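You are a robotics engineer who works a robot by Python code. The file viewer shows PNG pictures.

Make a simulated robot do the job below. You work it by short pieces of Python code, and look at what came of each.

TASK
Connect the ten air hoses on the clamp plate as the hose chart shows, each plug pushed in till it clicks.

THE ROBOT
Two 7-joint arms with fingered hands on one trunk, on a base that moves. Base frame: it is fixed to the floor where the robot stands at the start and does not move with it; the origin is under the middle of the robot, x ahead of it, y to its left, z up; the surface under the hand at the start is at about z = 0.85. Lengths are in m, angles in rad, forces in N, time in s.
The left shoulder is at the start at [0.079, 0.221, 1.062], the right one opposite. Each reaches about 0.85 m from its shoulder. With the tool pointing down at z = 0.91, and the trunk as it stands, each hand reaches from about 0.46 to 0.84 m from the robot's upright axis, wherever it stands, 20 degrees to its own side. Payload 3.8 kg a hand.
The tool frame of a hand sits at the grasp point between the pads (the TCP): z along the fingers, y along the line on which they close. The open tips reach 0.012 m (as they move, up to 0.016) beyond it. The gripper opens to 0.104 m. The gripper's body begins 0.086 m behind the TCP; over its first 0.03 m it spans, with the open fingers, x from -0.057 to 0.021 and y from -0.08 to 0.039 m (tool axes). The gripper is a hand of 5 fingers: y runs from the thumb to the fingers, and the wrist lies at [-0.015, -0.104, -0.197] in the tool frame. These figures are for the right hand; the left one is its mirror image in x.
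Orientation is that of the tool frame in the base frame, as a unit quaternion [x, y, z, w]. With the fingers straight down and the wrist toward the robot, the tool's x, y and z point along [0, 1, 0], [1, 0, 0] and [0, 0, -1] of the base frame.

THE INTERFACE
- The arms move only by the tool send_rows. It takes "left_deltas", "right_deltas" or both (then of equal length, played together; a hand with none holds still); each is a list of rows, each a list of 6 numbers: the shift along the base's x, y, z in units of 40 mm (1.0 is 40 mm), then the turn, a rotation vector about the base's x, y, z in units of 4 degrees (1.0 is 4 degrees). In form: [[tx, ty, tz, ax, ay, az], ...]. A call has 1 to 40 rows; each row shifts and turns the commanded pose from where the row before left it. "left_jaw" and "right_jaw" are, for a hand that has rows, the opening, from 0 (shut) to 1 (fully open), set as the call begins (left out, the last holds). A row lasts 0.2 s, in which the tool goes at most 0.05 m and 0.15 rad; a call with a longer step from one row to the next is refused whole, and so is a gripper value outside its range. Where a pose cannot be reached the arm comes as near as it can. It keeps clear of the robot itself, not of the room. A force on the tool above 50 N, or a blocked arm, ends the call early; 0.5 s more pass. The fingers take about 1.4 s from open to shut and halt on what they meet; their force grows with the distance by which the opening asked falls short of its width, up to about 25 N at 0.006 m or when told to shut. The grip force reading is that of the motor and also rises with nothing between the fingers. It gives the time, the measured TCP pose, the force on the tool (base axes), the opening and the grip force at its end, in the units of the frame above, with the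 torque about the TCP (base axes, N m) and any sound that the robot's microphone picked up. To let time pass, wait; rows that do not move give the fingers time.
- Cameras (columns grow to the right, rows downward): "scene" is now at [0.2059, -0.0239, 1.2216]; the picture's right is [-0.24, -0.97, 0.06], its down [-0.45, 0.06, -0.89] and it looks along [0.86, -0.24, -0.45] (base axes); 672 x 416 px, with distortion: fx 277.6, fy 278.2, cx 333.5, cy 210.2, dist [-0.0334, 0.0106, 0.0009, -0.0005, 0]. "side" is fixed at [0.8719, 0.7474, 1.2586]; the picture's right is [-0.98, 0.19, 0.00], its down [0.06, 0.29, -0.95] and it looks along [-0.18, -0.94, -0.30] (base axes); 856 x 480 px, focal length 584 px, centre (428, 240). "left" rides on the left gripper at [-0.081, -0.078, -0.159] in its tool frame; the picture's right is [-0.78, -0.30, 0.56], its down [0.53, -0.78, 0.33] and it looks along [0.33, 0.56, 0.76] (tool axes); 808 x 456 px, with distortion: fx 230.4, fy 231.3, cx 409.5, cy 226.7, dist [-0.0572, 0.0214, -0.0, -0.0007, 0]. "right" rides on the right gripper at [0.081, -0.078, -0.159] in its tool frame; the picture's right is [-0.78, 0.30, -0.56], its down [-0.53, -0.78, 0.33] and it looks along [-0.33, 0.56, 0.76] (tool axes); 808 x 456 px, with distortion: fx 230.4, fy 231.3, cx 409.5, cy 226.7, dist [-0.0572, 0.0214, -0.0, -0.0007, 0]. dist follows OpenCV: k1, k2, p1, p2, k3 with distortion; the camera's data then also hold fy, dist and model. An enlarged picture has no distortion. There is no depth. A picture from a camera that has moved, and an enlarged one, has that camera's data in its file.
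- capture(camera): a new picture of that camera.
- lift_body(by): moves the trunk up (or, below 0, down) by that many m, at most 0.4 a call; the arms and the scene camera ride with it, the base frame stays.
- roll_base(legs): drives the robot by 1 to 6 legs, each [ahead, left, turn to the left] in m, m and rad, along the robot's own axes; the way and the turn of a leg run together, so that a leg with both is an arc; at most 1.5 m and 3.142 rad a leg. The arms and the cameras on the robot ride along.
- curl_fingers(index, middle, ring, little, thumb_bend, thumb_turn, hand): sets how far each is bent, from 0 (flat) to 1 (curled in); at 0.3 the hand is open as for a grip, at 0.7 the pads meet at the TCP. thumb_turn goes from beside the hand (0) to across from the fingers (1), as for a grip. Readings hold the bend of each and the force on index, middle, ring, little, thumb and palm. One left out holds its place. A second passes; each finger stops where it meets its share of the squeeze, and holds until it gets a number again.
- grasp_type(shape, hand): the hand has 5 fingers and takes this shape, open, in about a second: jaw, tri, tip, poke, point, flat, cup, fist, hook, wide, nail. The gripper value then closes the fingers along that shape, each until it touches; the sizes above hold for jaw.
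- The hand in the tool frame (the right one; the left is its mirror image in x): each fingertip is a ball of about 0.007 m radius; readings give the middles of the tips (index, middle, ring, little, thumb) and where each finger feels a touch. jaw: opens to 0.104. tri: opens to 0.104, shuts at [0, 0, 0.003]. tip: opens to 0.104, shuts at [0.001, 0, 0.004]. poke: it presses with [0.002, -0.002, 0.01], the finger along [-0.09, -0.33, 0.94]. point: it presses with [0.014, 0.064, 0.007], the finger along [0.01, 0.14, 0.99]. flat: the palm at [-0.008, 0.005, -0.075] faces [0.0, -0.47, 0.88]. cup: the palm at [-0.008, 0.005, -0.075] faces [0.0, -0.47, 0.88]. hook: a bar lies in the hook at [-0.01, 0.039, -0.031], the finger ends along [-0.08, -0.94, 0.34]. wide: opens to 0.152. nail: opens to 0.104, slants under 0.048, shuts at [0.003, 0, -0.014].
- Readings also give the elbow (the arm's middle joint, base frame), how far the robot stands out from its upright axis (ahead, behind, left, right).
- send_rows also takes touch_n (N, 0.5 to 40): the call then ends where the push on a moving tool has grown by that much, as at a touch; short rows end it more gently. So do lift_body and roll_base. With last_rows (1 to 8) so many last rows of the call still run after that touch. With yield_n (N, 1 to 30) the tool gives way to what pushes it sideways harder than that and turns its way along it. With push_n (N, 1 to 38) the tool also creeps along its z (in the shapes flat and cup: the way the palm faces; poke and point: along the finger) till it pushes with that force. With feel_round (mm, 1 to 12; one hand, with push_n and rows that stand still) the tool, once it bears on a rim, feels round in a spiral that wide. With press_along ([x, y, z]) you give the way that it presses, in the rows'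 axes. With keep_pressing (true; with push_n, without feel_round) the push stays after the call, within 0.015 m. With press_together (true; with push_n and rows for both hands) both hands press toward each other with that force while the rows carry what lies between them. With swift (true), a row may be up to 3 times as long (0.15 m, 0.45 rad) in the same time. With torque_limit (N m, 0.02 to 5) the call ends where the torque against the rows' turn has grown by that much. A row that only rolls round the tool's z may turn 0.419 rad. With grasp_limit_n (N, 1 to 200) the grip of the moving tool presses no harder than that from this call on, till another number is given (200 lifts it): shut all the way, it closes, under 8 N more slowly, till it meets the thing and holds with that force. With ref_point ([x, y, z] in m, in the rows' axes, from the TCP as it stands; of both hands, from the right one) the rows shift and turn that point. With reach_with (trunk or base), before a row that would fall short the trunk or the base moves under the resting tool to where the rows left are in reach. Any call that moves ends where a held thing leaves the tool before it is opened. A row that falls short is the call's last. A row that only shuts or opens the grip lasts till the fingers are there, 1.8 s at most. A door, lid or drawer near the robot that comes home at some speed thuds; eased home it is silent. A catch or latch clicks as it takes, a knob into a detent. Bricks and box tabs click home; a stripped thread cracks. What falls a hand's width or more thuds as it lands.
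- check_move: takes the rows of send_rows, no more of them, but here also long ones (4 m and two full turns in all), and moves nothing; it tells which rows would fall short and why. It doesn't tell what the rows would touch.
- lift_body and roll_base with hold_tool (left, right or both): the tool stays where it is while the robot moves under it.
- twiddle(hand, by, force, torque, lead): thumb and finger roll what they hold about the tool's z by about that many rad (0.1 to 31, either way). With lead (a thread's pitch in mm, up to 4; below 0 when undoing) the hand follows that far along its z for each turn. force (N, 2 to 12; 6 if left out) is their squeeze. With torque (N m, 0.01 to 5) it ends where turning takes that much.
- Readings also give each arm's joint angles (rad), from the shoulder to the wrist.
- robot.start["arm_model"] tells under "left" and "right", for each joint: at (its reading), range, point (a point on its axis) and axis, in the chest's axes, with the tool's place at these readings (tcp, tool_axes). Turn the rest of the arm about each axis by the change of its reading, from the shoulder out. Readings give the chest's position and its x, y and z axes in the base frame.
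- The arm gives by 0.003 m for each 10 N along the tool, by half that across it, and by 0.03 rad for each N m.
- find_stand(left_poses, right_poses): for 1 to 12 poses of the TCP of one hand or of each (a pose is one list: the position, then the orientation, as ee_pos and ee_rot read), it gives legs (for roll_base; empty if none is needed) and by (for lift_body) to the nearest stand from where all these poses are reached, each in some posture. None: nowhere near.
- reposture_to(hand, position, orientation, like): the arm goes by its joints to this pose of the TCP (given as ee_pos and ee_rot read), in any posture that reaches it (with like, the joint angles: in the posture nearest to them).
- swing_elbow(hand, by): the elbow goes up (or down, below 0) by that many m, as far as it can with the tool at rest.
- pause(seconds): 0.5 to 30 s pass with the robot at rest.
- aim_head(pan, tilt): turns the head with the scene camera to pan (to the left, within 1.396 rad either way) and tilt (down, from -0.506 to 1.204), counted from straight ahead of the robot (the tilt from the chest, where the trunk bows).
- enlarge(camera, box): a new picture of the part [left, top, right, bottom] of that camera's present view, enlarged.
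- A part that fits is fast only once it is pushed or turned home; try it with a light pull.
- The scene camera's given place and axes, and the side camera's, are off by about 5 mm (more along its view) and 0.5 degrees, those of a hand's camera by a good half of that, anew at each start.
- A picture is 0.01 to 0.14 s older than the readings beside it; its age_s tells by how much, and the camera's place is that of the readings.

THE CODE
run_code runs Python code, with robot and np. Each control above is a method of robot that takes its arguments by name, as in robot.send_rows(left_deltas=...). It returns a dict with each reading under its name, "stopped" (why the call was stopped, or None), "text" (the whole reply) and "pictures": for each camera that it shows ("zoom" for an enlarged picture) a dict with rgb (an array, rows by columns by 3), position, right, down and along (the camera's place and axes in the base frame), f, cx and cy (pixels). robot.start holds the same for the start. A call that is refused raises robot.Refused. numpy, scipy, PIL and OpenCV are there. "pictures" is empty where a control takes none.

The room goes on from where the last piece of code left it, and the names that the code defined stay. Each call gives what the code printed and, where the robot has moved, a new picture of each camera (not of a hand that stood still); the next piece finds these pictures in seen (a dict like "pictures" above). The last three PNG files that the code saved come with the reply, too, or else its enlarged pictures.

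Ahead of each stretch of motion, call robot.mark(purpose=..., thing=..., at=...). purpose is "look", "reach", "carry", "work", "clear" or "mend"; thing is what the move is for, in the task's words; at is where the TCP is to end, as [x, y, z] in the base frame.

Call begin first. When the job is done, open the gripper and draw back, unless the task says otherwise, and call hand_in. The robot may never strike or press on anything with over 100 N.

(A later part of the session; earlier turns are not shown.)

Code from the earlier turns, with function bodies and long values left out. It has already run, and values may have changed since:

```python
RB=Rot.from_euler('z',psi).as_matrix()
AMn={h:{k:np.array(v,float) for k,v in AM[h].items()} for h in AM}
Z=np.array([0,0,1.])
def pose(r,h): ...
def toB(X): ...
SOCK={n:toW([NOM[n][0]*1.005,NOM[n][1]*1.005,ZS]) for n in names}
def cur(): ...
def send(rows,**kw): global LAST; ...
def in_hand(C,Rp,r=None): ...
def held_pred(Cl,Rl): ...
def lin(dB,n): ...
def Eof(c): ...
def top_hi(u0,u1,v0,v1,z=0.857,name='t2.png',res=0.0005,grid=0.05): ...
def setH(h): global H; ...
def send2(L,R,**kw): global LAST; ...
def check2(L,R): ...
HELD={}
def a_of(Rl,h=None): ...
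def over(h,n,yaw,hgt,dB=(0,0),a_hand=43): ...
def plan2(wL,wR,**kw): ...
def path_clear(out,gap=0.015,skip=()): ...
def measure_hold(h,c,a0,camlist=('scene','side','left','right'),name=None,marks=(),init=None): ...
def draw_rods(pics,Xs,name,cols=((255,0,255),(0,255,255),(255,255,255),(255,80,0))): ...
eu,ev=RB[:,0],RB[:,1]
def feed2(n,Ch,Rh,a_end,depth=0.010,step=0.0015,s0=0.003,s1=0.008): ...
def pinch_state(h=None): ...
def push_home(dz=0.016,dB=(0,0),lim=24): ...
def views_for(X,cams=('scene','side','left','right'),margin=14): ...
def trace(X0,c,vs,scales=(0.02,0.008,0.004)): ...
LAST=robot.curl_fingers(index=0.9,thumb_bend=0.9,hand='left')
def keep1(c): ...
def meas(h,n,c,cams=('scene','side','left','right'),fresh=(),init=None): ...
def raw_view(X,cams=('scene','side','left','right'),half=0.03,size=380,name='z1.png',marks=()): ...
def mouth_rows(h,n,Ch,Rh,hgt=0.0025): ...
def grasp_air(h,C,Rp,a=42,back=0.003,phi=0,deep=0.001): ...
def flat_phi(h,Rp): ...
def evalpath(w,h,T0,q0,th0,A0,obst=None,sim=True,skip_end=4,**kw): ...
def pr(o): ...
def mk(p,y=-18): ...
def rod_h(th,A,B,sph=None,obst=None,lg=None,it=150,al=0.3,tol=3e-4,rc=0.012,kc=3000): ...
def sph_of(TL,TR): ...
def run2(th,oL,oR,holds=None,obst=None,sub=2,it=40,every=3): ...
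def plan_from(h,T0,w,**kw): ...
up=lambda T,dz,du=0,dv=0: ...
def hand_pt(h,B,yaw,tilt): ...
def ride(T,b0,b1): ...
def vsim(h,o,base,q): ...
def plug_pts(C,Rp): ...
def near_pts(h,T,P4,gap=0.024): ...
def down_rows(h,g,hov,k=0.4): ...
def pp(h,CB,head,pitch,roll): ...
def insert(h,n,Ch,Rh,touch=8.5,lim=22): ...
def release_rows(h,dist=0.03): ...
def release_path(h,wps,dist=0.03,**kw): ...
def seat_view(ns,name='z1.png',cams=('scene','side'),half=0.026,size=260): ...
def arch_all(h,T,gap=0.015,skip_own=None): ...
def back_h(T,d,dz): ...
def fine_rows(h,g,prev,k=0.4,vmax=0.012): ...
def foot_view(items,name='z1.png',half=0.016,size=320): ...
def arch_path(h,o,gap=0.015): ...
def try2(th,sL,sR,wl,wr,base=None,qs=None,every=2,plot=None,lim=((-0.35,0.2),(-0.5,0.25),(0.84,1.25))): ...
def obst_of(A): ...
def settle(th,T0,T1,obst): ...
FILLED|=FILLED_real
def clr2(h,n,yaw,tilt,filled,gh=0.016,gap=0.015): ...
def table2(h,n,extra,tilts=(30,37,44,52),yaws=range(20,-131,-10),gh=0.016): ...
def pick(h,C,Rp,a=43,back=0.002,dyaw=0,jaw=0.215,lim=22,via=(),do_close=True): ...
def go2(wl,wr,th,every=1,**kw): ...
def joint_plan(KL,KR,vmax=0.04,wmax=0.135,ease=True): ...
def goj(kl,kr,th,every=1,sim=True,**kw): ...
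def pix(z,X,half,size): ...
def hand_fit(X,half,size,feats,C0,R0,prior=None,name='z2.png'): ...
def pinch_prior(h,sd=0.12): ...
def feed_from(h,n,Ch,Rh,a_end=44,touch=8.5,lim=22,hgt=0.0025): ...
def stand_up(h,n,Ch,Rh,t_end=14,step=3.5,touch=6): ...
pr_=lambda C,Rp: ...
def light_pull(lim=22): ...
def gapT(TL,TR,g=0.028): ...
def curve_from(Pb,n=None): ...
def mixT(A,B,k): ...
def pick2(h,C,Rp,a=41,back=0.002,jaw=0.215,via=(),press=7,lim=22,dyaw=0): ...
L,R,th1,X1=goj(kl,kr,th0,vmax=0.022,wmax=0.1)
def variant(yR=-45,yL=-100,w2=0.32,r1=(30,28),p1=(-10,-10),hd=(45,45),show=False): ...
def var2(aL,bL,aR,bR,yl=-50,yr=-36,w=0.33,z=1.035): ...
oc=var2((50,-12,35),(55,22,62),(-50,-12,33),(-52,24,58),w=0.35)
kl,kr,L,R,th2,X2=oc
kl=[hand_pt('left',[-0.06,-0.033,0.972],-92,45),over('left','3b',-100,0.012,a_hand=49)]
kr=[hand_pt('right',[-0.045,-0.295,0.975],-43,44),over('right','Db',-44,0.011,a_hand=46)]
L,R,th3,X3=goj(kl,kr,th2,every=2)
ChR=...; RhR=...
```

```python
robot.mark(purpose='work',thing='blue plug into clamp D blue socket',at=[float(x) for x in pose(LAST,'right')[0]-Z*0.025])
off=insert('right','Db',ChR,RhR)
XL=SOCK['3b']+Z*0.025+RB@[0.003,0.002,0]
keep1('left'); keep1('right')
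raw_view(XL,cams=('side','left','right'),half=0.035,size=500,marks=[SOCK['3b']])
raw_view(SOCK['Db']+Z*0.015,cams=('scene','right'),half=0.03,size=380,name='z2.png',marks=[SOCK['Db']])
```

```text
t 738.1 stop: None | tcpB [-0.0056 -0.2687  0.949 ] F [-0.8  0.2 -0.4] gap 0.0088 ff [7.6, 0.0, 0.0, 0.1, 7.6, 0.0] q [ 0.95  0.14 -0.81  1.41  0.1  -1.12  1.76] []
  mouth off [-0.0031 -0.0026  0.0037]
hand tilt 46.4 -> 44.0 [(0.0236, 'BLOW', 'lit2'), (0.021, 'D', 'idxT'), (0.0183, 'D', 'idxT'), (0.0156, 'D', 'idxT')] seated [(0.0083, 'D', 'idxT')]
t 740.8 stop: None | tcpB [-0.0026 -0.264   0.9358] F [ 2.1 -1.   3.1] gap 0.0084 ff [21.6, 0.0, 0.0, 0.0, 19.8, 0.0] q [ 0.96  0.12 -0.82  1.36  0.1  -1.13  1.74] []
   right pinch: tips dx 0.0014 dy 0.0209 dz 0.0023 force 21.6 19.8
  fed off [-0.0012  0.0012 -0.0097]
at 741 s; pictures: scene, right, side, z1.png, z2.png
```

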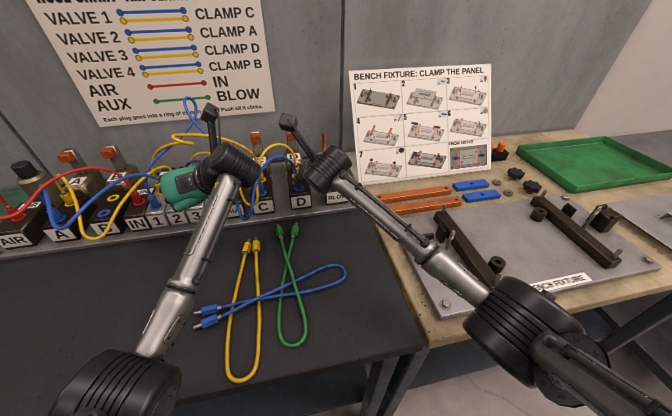

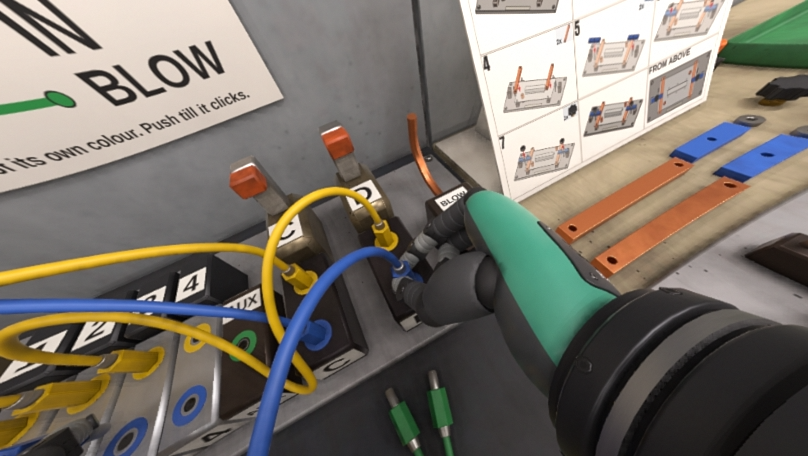

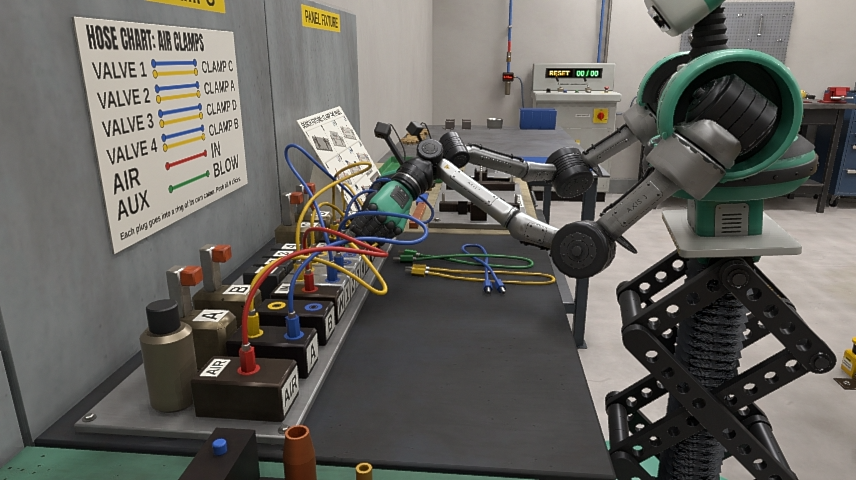

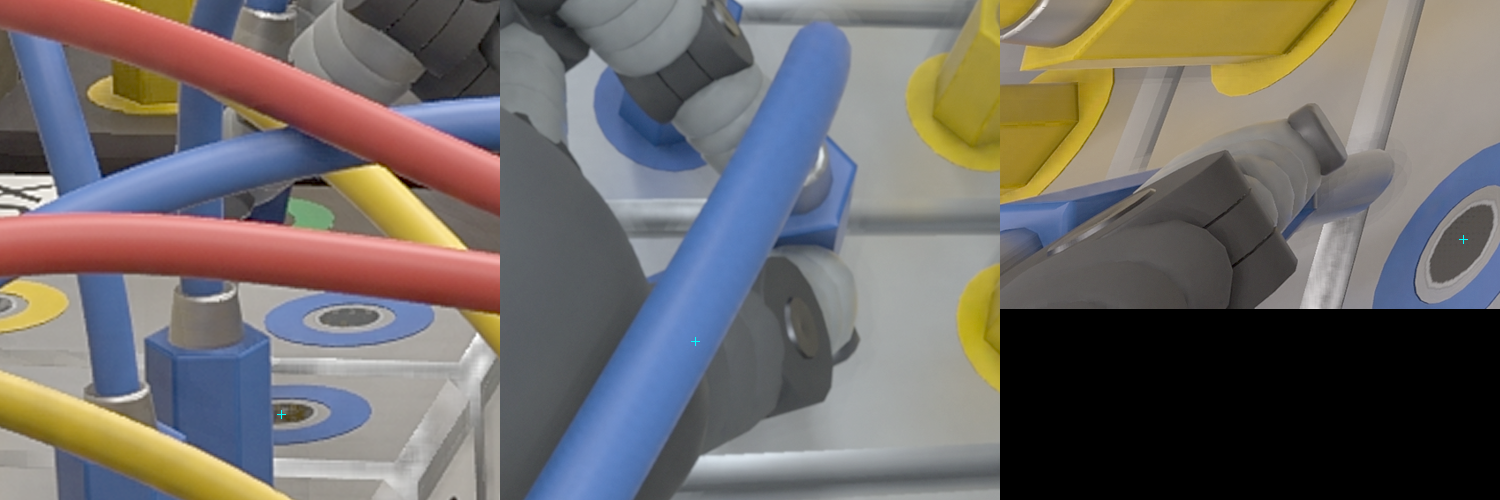

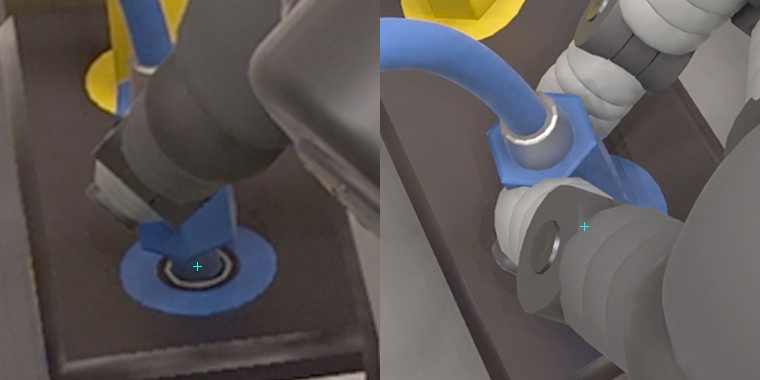

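```python
setH('left'); C0,R0=held_pred(*HELD['left'])
ChL,RhL=hand_fit(XL,0.035,500,{'left':dict(v=[(829,139),(856,165),(836,230)]),'right':dict(tip=(1387,170)),'side':dict(col=(268,10))},C0,R0,prior=pinch_prior('left'))
print(((ChL+RhL[:,2]*0.028-SOCK['3b'])@RB).round(4),a_of(in_hand(ChL,RhL)[1],'left'),in_hand(ChL,RhL)[0])
```

```text
cost 13.7 n 13 axisB [ 0.217  0.084 -0.973] tip sd [0.0006 0.0008 0.0005]
[0.0109 0.0012 0.0116] 35.626099343521396 [0.0009 0.0013 0.0087]
at 741 s; pictures: z2.png
```

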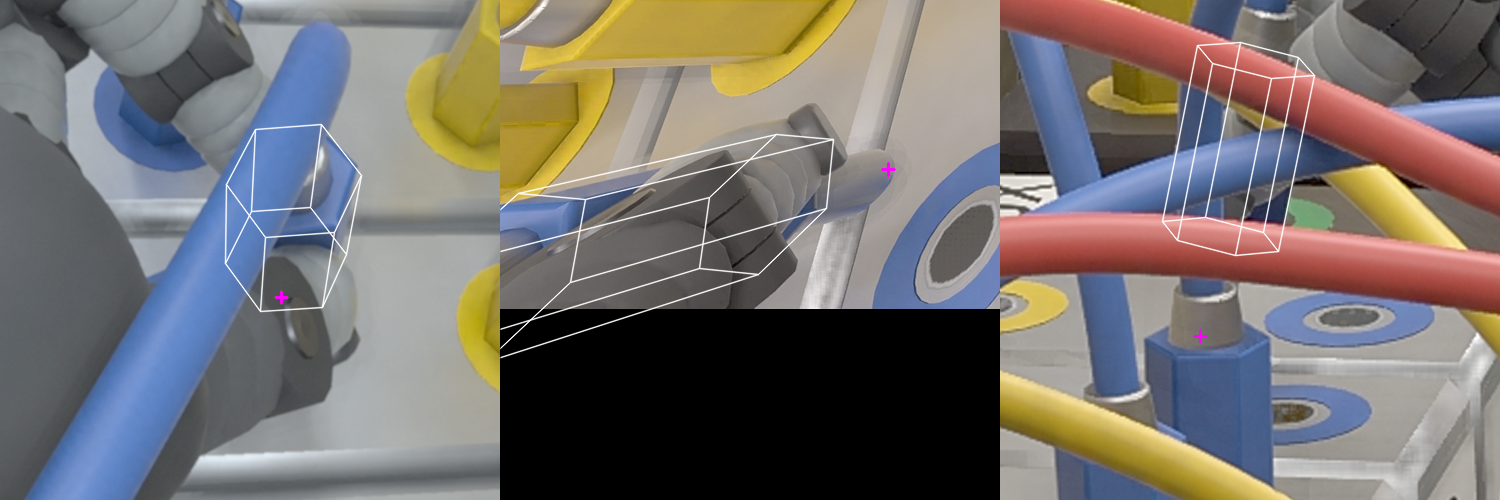

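```python
robot.mark(purpose='work',thing='blue plug into valve 3 blue socket',at=[float(x) for x in pose(LAST,'left')[0]-Z*0.025])
setH('left'); HELD['left']=in_hand(ChL+eu*0.0005,RhL)
Ch,Rh=held_pred(*HELD['left'])
send(mouth_rows('left','3b',Ch,Rh,hgt=0.003)+[[0]*6],jaw=0.0,grasp_limit_n=22,touch_n=4)
Ch,Rh=held_pred(*HELD['left']); print('  mouth off',((Ch+Rh[:,2]*0.028-SOCK['3b'])@RB).round(4))
keep1('left'); keep1('right'); XL=SOCK['3b']+Z*0.018
raw_view(XL,cams=('side','left','right'),half=0.035,size=500,marks=[SOCK['3b'],Ch+Rh[:,2]*0.028,Ch-Rh[:,2]*0.0205])
```

```text
t 742.4 stop: None | tcpB [-0.0129 -0.0236  0.9463] F [-0.2 -0.1 -0.9] gap 0.0122 ff [8.7, 0.0, 0.1, 0.0, 8.7, 0.1] q [ 0.69  0.05 -0.31  1.51 -0.79 -1.72  2.2 ] []
  mouth off [-0.0006  0.0021  0.0019]
at 743 s; pictures: scene, left, side, z1.png
```

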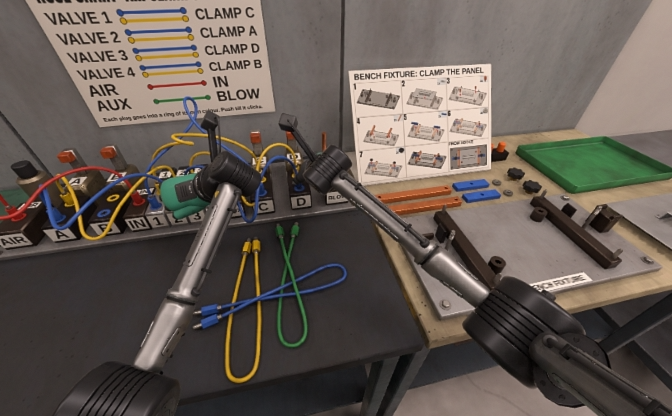

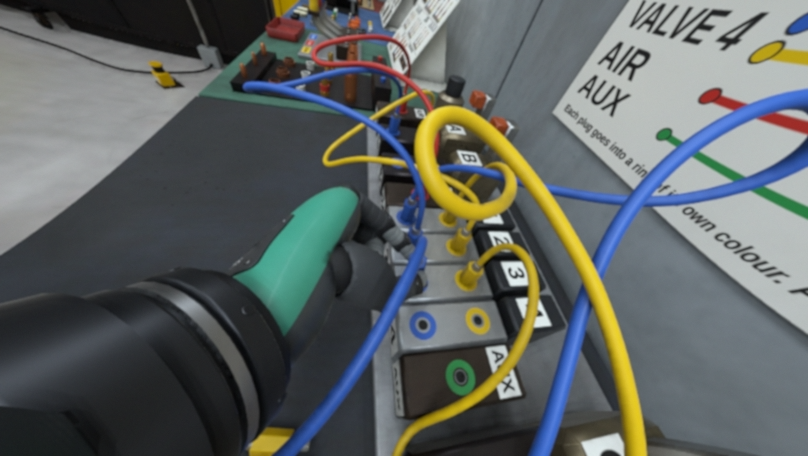

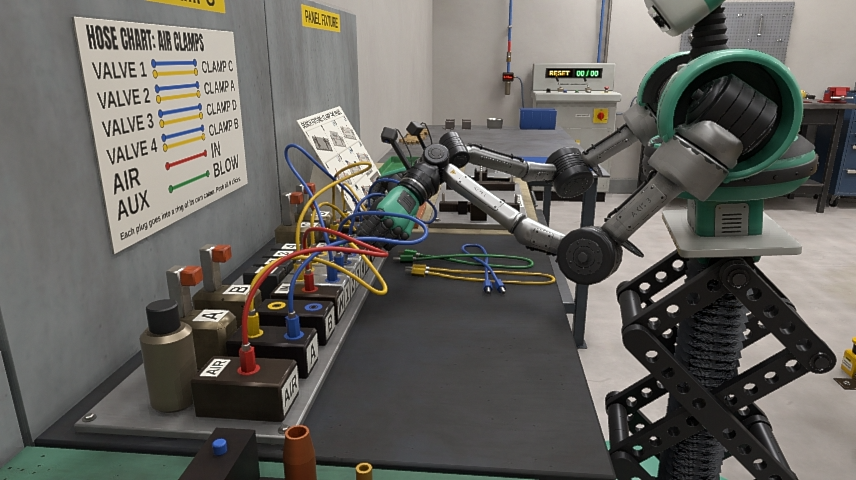

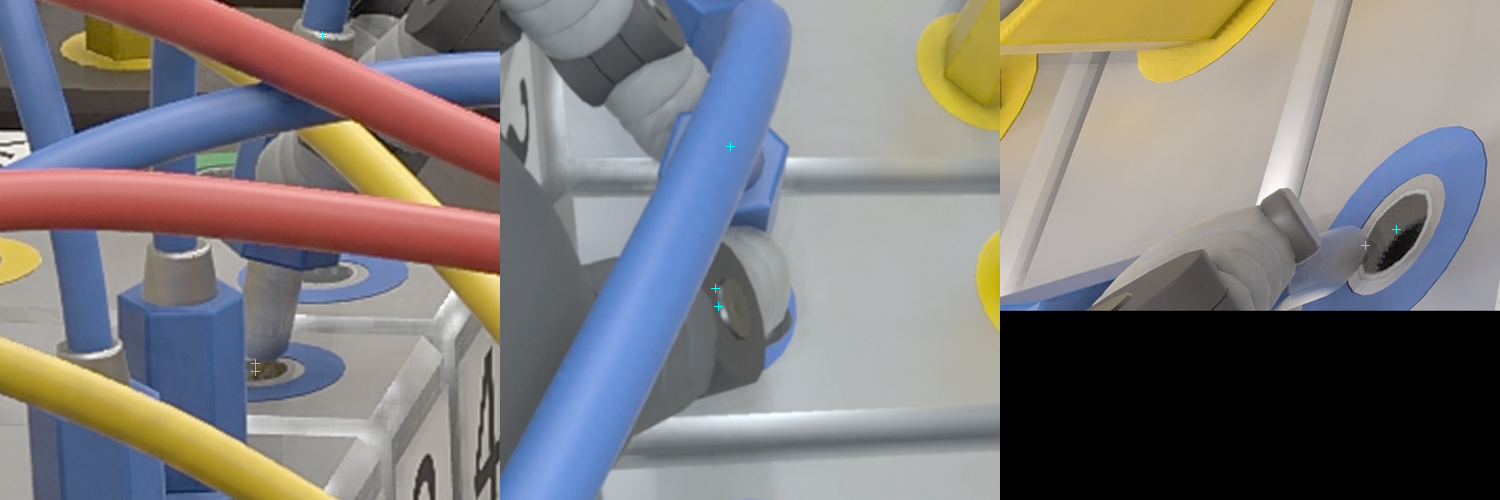

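```python
setH('left'); Ch,Rh=held_pred(*HELD['left']); Ch=Ch+RB@[-0.0007,0,0.0005]; HELD['left']=in_hand(Ch,Rh)
rows,Ps=feed2('3b',Ch,Rh,45); r=send(rows+[[0]*6]*2,touch_n=8.5,jaw=0.0,grasp_limit_n=22); pinch_state(); print('  short of plan by',((cur()[0]-Ps[-1])@RB).round(4))
keep1('left'); keep1('right'); raw_view(SOCK['3b']+Z*0.015,cams=('side','left','right'),half=0.03,size=420,marks=[SOCK['3b']])
```

```text
hand tilt 48.8 -> 45.0 [(0.0146, 'plug2b', 'idx0'), (0.0126, 'plug2b', 'idx0'), (0.0091, 'plug2b', 'idx1'), (0.0079, 'plug2b', 'idx1')] seated [(0.0079, 'plug2b', 'idx1')]
t 745.0 stop: None | tcpB [-0.006  -0.0249  0.9369] F [-1.7 -2.2  3.1] gap 0.012 ff [19.1, 0.0, 0.1, 0.0, 20.7, 0.0] q [ 0.73  0.04 -0.29  1.43 -0.77 -1.73  2.17] []
   left pinch: tips dx -0.0021 dy 0.0229 dz 0.0002 force 19.1 20.7
  short of plan by [-0.0015 -0.002   0.0018]
at 745 s; pictures: scene, left, side, z1.png
```

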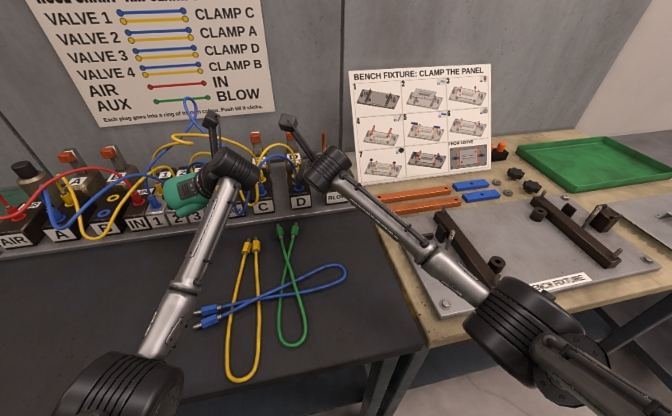

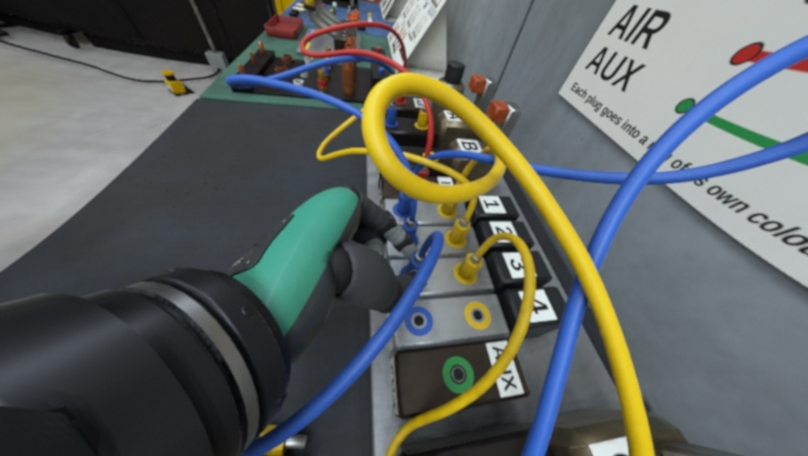

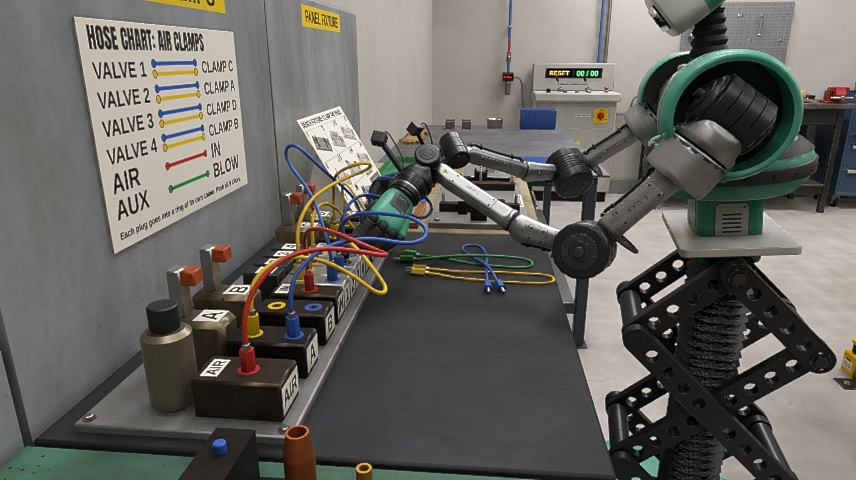

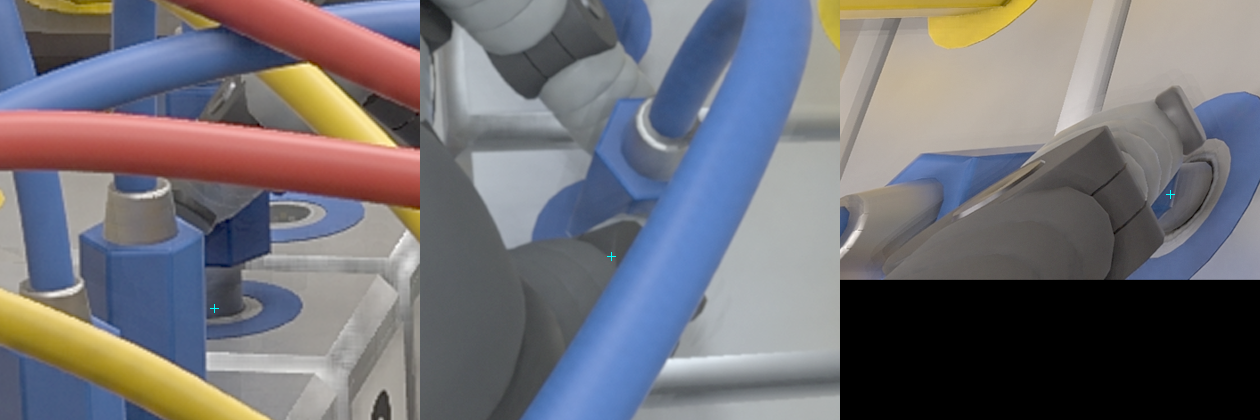

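```python
setH('left'); s=push_home(dz=0.019); print('snap',s)
if s: print('holds',light_pull())
robot.mark(purpose='work',thing='blue plug into clamp D blue socket',at=[float(x) for x in pose(LAST,'right')[0]-Z*0.006])
setH('right'); s2=push_home(dz=0.017); print('snap',s2)
if s2: print('holds',light_pull())
seat_view(['3b','Db'],cams=('scene','side'))
```

```text
t 747.4 stop: None | tcpB [-0.0074 -0.0239  0.925 ] F [-1.5  0.1 17. ] gap 0.0116 ff [23.5, 0.0, 0.1, 0.1, 23.3, 0.1] q [ 0.71  0.04 -0.29  1.42 -0.78 -1.7   2.2 ] ['heard: snap']
   left pinch: tips dx 0.0010 dy 0.0230 dz 0.0007 force 23.5 23.3
snap True
t 748.6 stop: None | tcpB [-0.0049 -0.0222  0.9288] F [ 0.3 -0.3 -4.8] gap 0.0113 ff [19.2, 0.1, 0.0, 0.1, 19.4, 0.0] q [ 0.72  0.03 -0.29  1.42 -0.77 -1.72  2.18] []
  pull [ 0.3 -0.3 -4.8]
holds True
t 750.6 stop: None | tcpB [-0.0009 -0.2653  0.931 ] F [-1.6 -2.5 17.7] gap 0.0088 ff [24.3, 0.0, 0.0, 0.1, 24.2, 0.1] q [ 0.95  0.12 -0.82  1.35  0.09 -1.09  1.74] []
   right pinch: tips dx -0.0017 dy 0.0191 dz 0.0010 force 24.3 24.2
snap False
at 751 s; pictures: scene, right, left, side, z1.png
```

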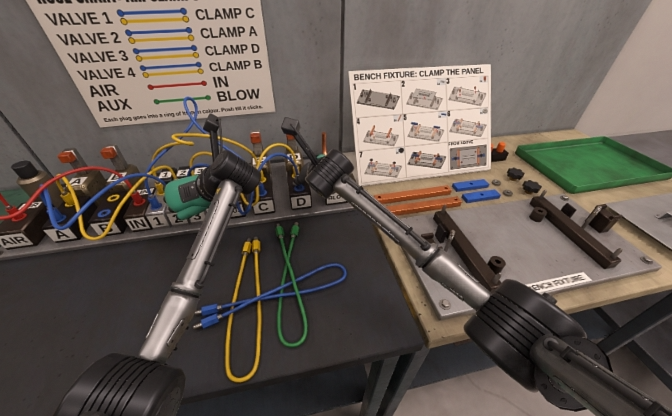

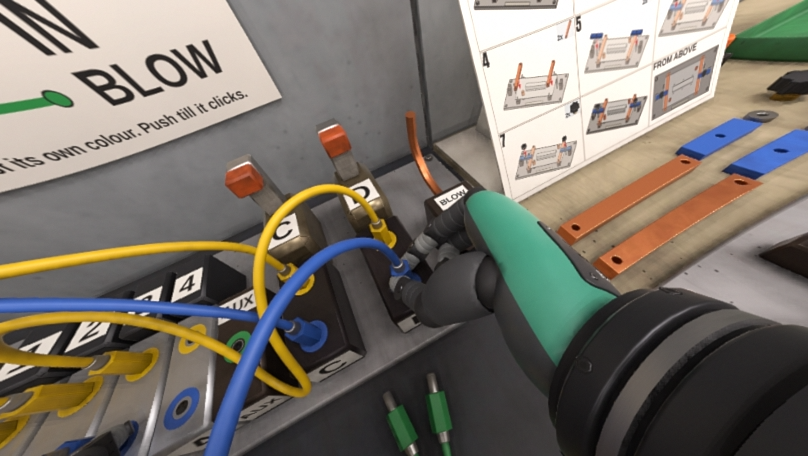

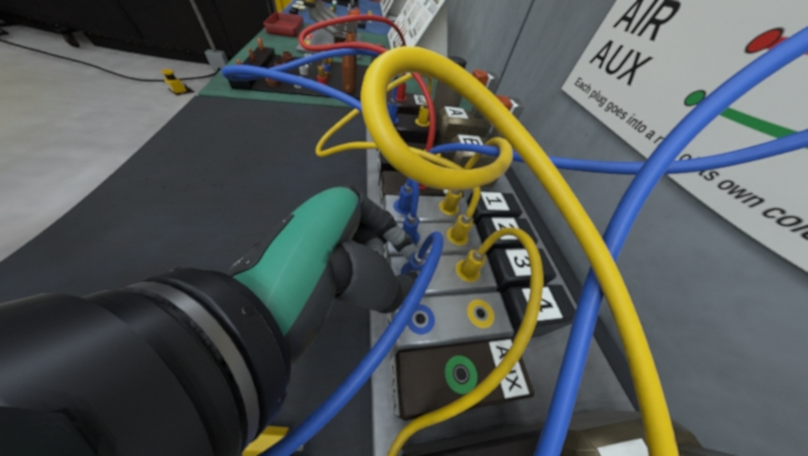

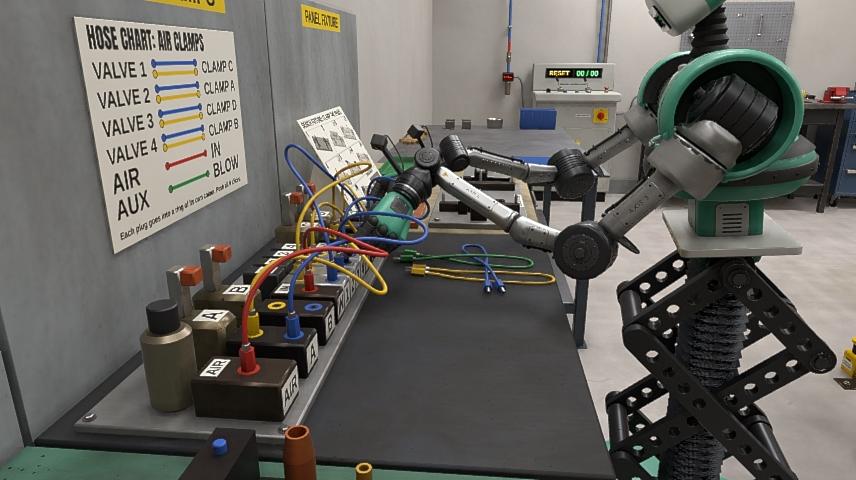

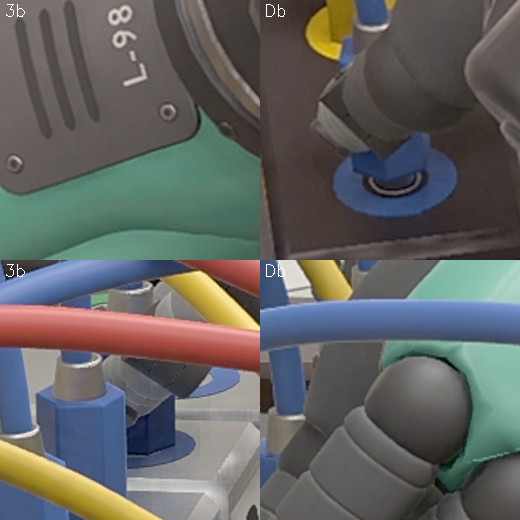

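```python
setH('right'); R=lin([-0.0010,-0.0022,0.0005],2)+lin([0,0,-0.005],4)+[[0]*6]*2
setH('left'); L=lin([0,0,-0.002],2)
send2(L,R,left_jaw=0.21,right_jaw=0.0,grasp_limit_n=24); print(LAST['text'][:0],[l for l in LAST['text'].split('\n') if 'heard' in l]); pinch_state('right')
seat_view(['3b','Db'],cams=('scene','side'))
```

```text
t 753.4 stop: None ['heard: snap']
   L [-0.0064 -0.023   0.932 ] F [ 0.1  0.1 -0.1] gap 0.0233 ff [0.1, 0.0, 0.0, 0.0, 0.0, 0.0] q [ 0.72  0.03 -0.29  1.42 -0.78 -1.71  2.18] elb [-0.42 -0.02  0.95]
   R [-0.003  -0.2665  0.9265] F [ 1.5 -1.6 17.6] gap 0.0088 ff [24.4, 0.0, 0.0, 0.0, 22.6, 0.0] q [ 0.94  0.13 -0.82  1.35  0.08 -1.08  1.75] elb [-0.45 -0.48  0.99]
 ['heard: snap']
   right pinch: tips dx -0.0030 dy 0.0197 dz 0.0010 force 24.4 22.6
at 753 s; pictures: scene, right, left, side, z1.png
```

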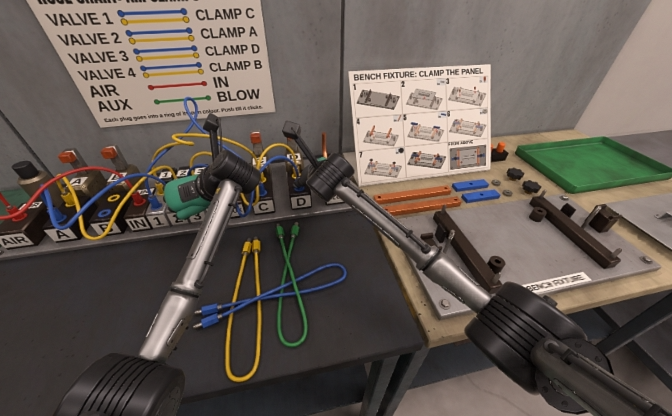

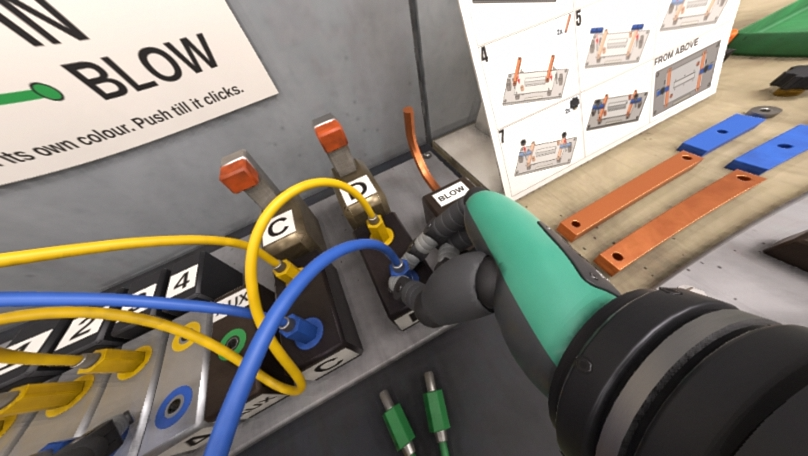

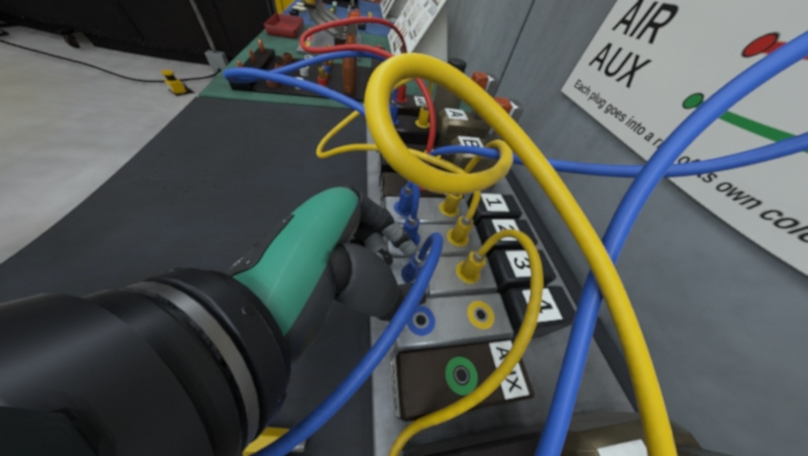

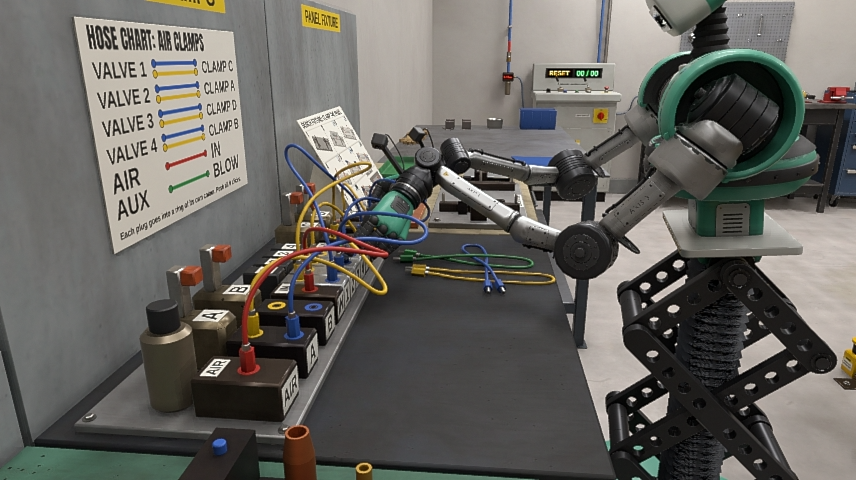

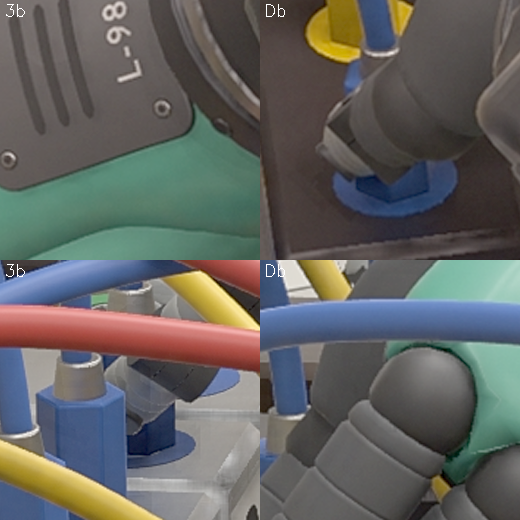

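```python
setH('right'); ok=light_pull(); print('holds',ok)
FILLED|={'3b','Db'}
if ok:
    PL,RL_=pose(LAST,'left'); PR,RR_=pose(LAST,'right')
    wl=[(PL-RL_[:,2]*0.028,RL_),(PL+RB@[-0.075,0.0,0.028],RL_)]
    wr=[(PR-RR_[:,2]*0.03,RR_),(PR+RB@[-0.055,-0.075,0.06],RR_)]
    L,R,out=plan2(wl,wr,vmax=0.025); print(arch_path('left',out[0]),arch_path('right',out[1])); path_clear(out,0.022,skip=('3b','Db'))
    robot.mark(purpose='clear',thing='blue air hose between valve 3 and clamp D',at=[float(x) for x in wr[-1][0]])
    send2([[0]*6]*2+L+[[0]*6],[[0,0,-0.04,0,0,0],[0]*6]+R+[[0]*6],left_jaw=0.21,right_jaw=0.23)
seat_view(['3b','Db'],cams=('scene','side','left','right'))
print(AMn['left']['range'],AMn['right']['range'])
```

```text
t 755.1 stop: None | tcpB [-0.0019 -0.2663  0.9286] F [-0.2  0.2 -3.6] gap 0.0088 ff [17.4, 0.0, 0.1, 0.0, 17.8, 0.0] q [ 0.95  0.12 -0.82  1.35  0.1  -1.11  1.74] []
  pull [-0.2  0.2 -3.6]
holds True
{} {}
left [(0.0097, 'plug2b', 'idx0')]
right [(0.0147, 'D', 'idxT')]
t 758.1 stop: None []
   L [-0.0821 -0.0237  0.9581] F [-0.1  1.3 -0.2] gap 0.0233 ff [0.0, 0.0, 0.0, 0.0, 0.0, 0.0] q [ 0.56  0.07 -0.33  1.8  -0.82 -1.89  2.07] elb [-0.45 -0.    0.92]
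   R [-0.0575 -0.343   0.9907] F [-0.3  0.6  0.5] gap 0.0223 ff [0.0, 0.1, 0.0, 0.1, 0.1, 0.1] q [ 0.88  0.38 -0.71  1.74  0.27 -1.3   1.67] elb [-0.48 -0.55  0.99]
[[-1.1519  2.9671]
 [-0.4014  2.5656]
 [-2.5656  2.5656]
 [ 0.0349  2.5133]
 [-2.8623  2.8623]
 [-2.0071  2.0071]
 [-3.002   3.002 ]] [[-1.1519  2.9671]
 [-0.4014  2.5656]
 [-2.5656  2.5656]
 [ 0.0349  2.5133]
 [-2.8623  2.8623]
 [-2.0071  2.0071]
 [-3.002   3.002 ]]
at 758 s; pictures: scene, right, left, side, z1.png
```

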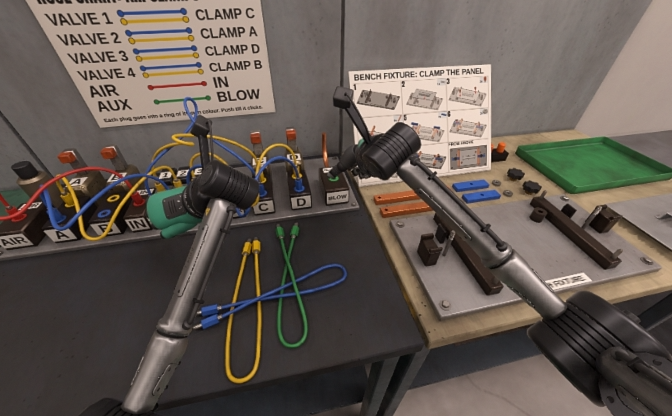

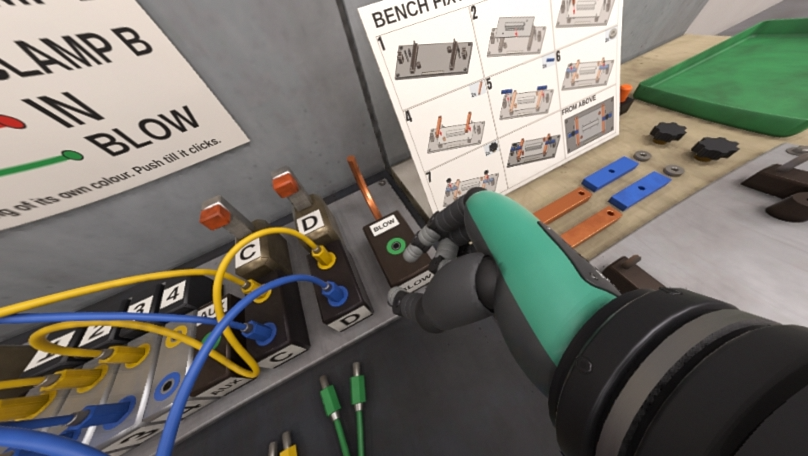

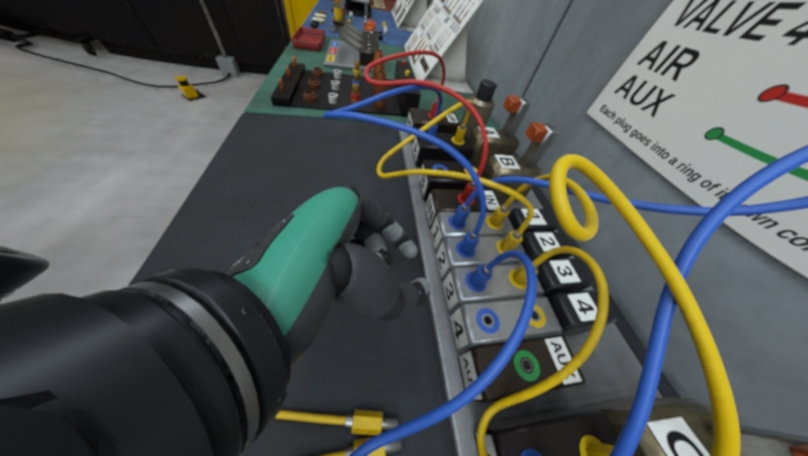

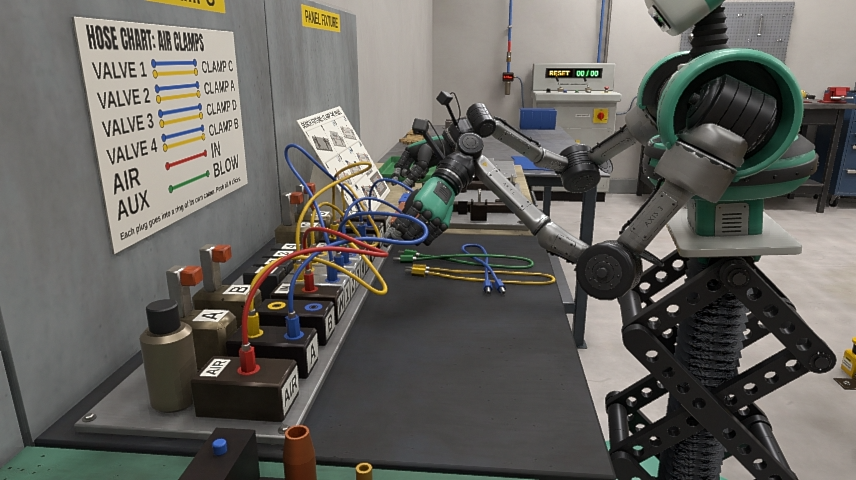

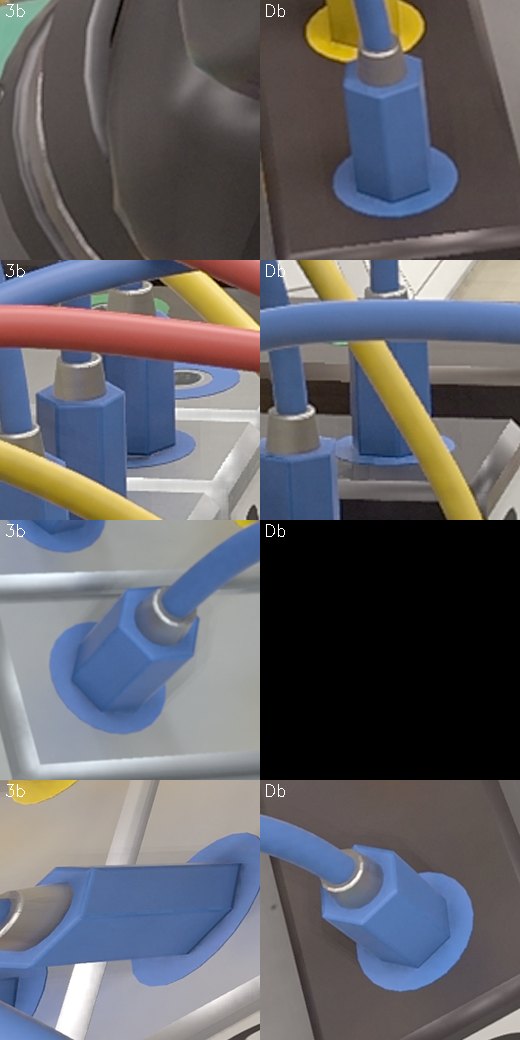

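```python
g0=curve_from([(0,-.021,.938),(0.0,-.028,.98),(-.005,-.065,1.0),(-.03,-.10,.985),(-.07,-.125,.955),(-.11,-.135,.93),(-.115,-.17,.935),(-.08,-.185,.975),(-.045,-.2,1.005),(-.015,-.228,1.015),(0,-.254,.985),(0,-.262,.938)])
vs=views_for(g0,margin=30); Xt=trace(g0,'b',vs); draw_rods(vs,[g0,Xt],'z1.png'); print(toB(Xt)[::4].round(3))
top_hi(-0.40,0.0,-0.40,0.0,name='t2.png',res=0.0005)
```

```text
length 0.521
[[-0.    -0.021  0.938]
 [-0.001 -0.031  0.985]
 [-0.016 -0.065  1.01 ]
 [-0.039 -0.1    0.988]
 [-0.076 -0.126  0.97 ]
 [-0.121 -0.133  0.96 ]
 [-0.139 -0.161  0.985]
 [-0.103 -0.177  1.01 ]
 [-0.063 -0.195  1.022]
 [-0.027 -0.226  1.017]
 [-0.005 -0.251  0.984]
 [ 0.    -0.262  0.938]]
at 758 s; pictures: z1.png, t2.png
```

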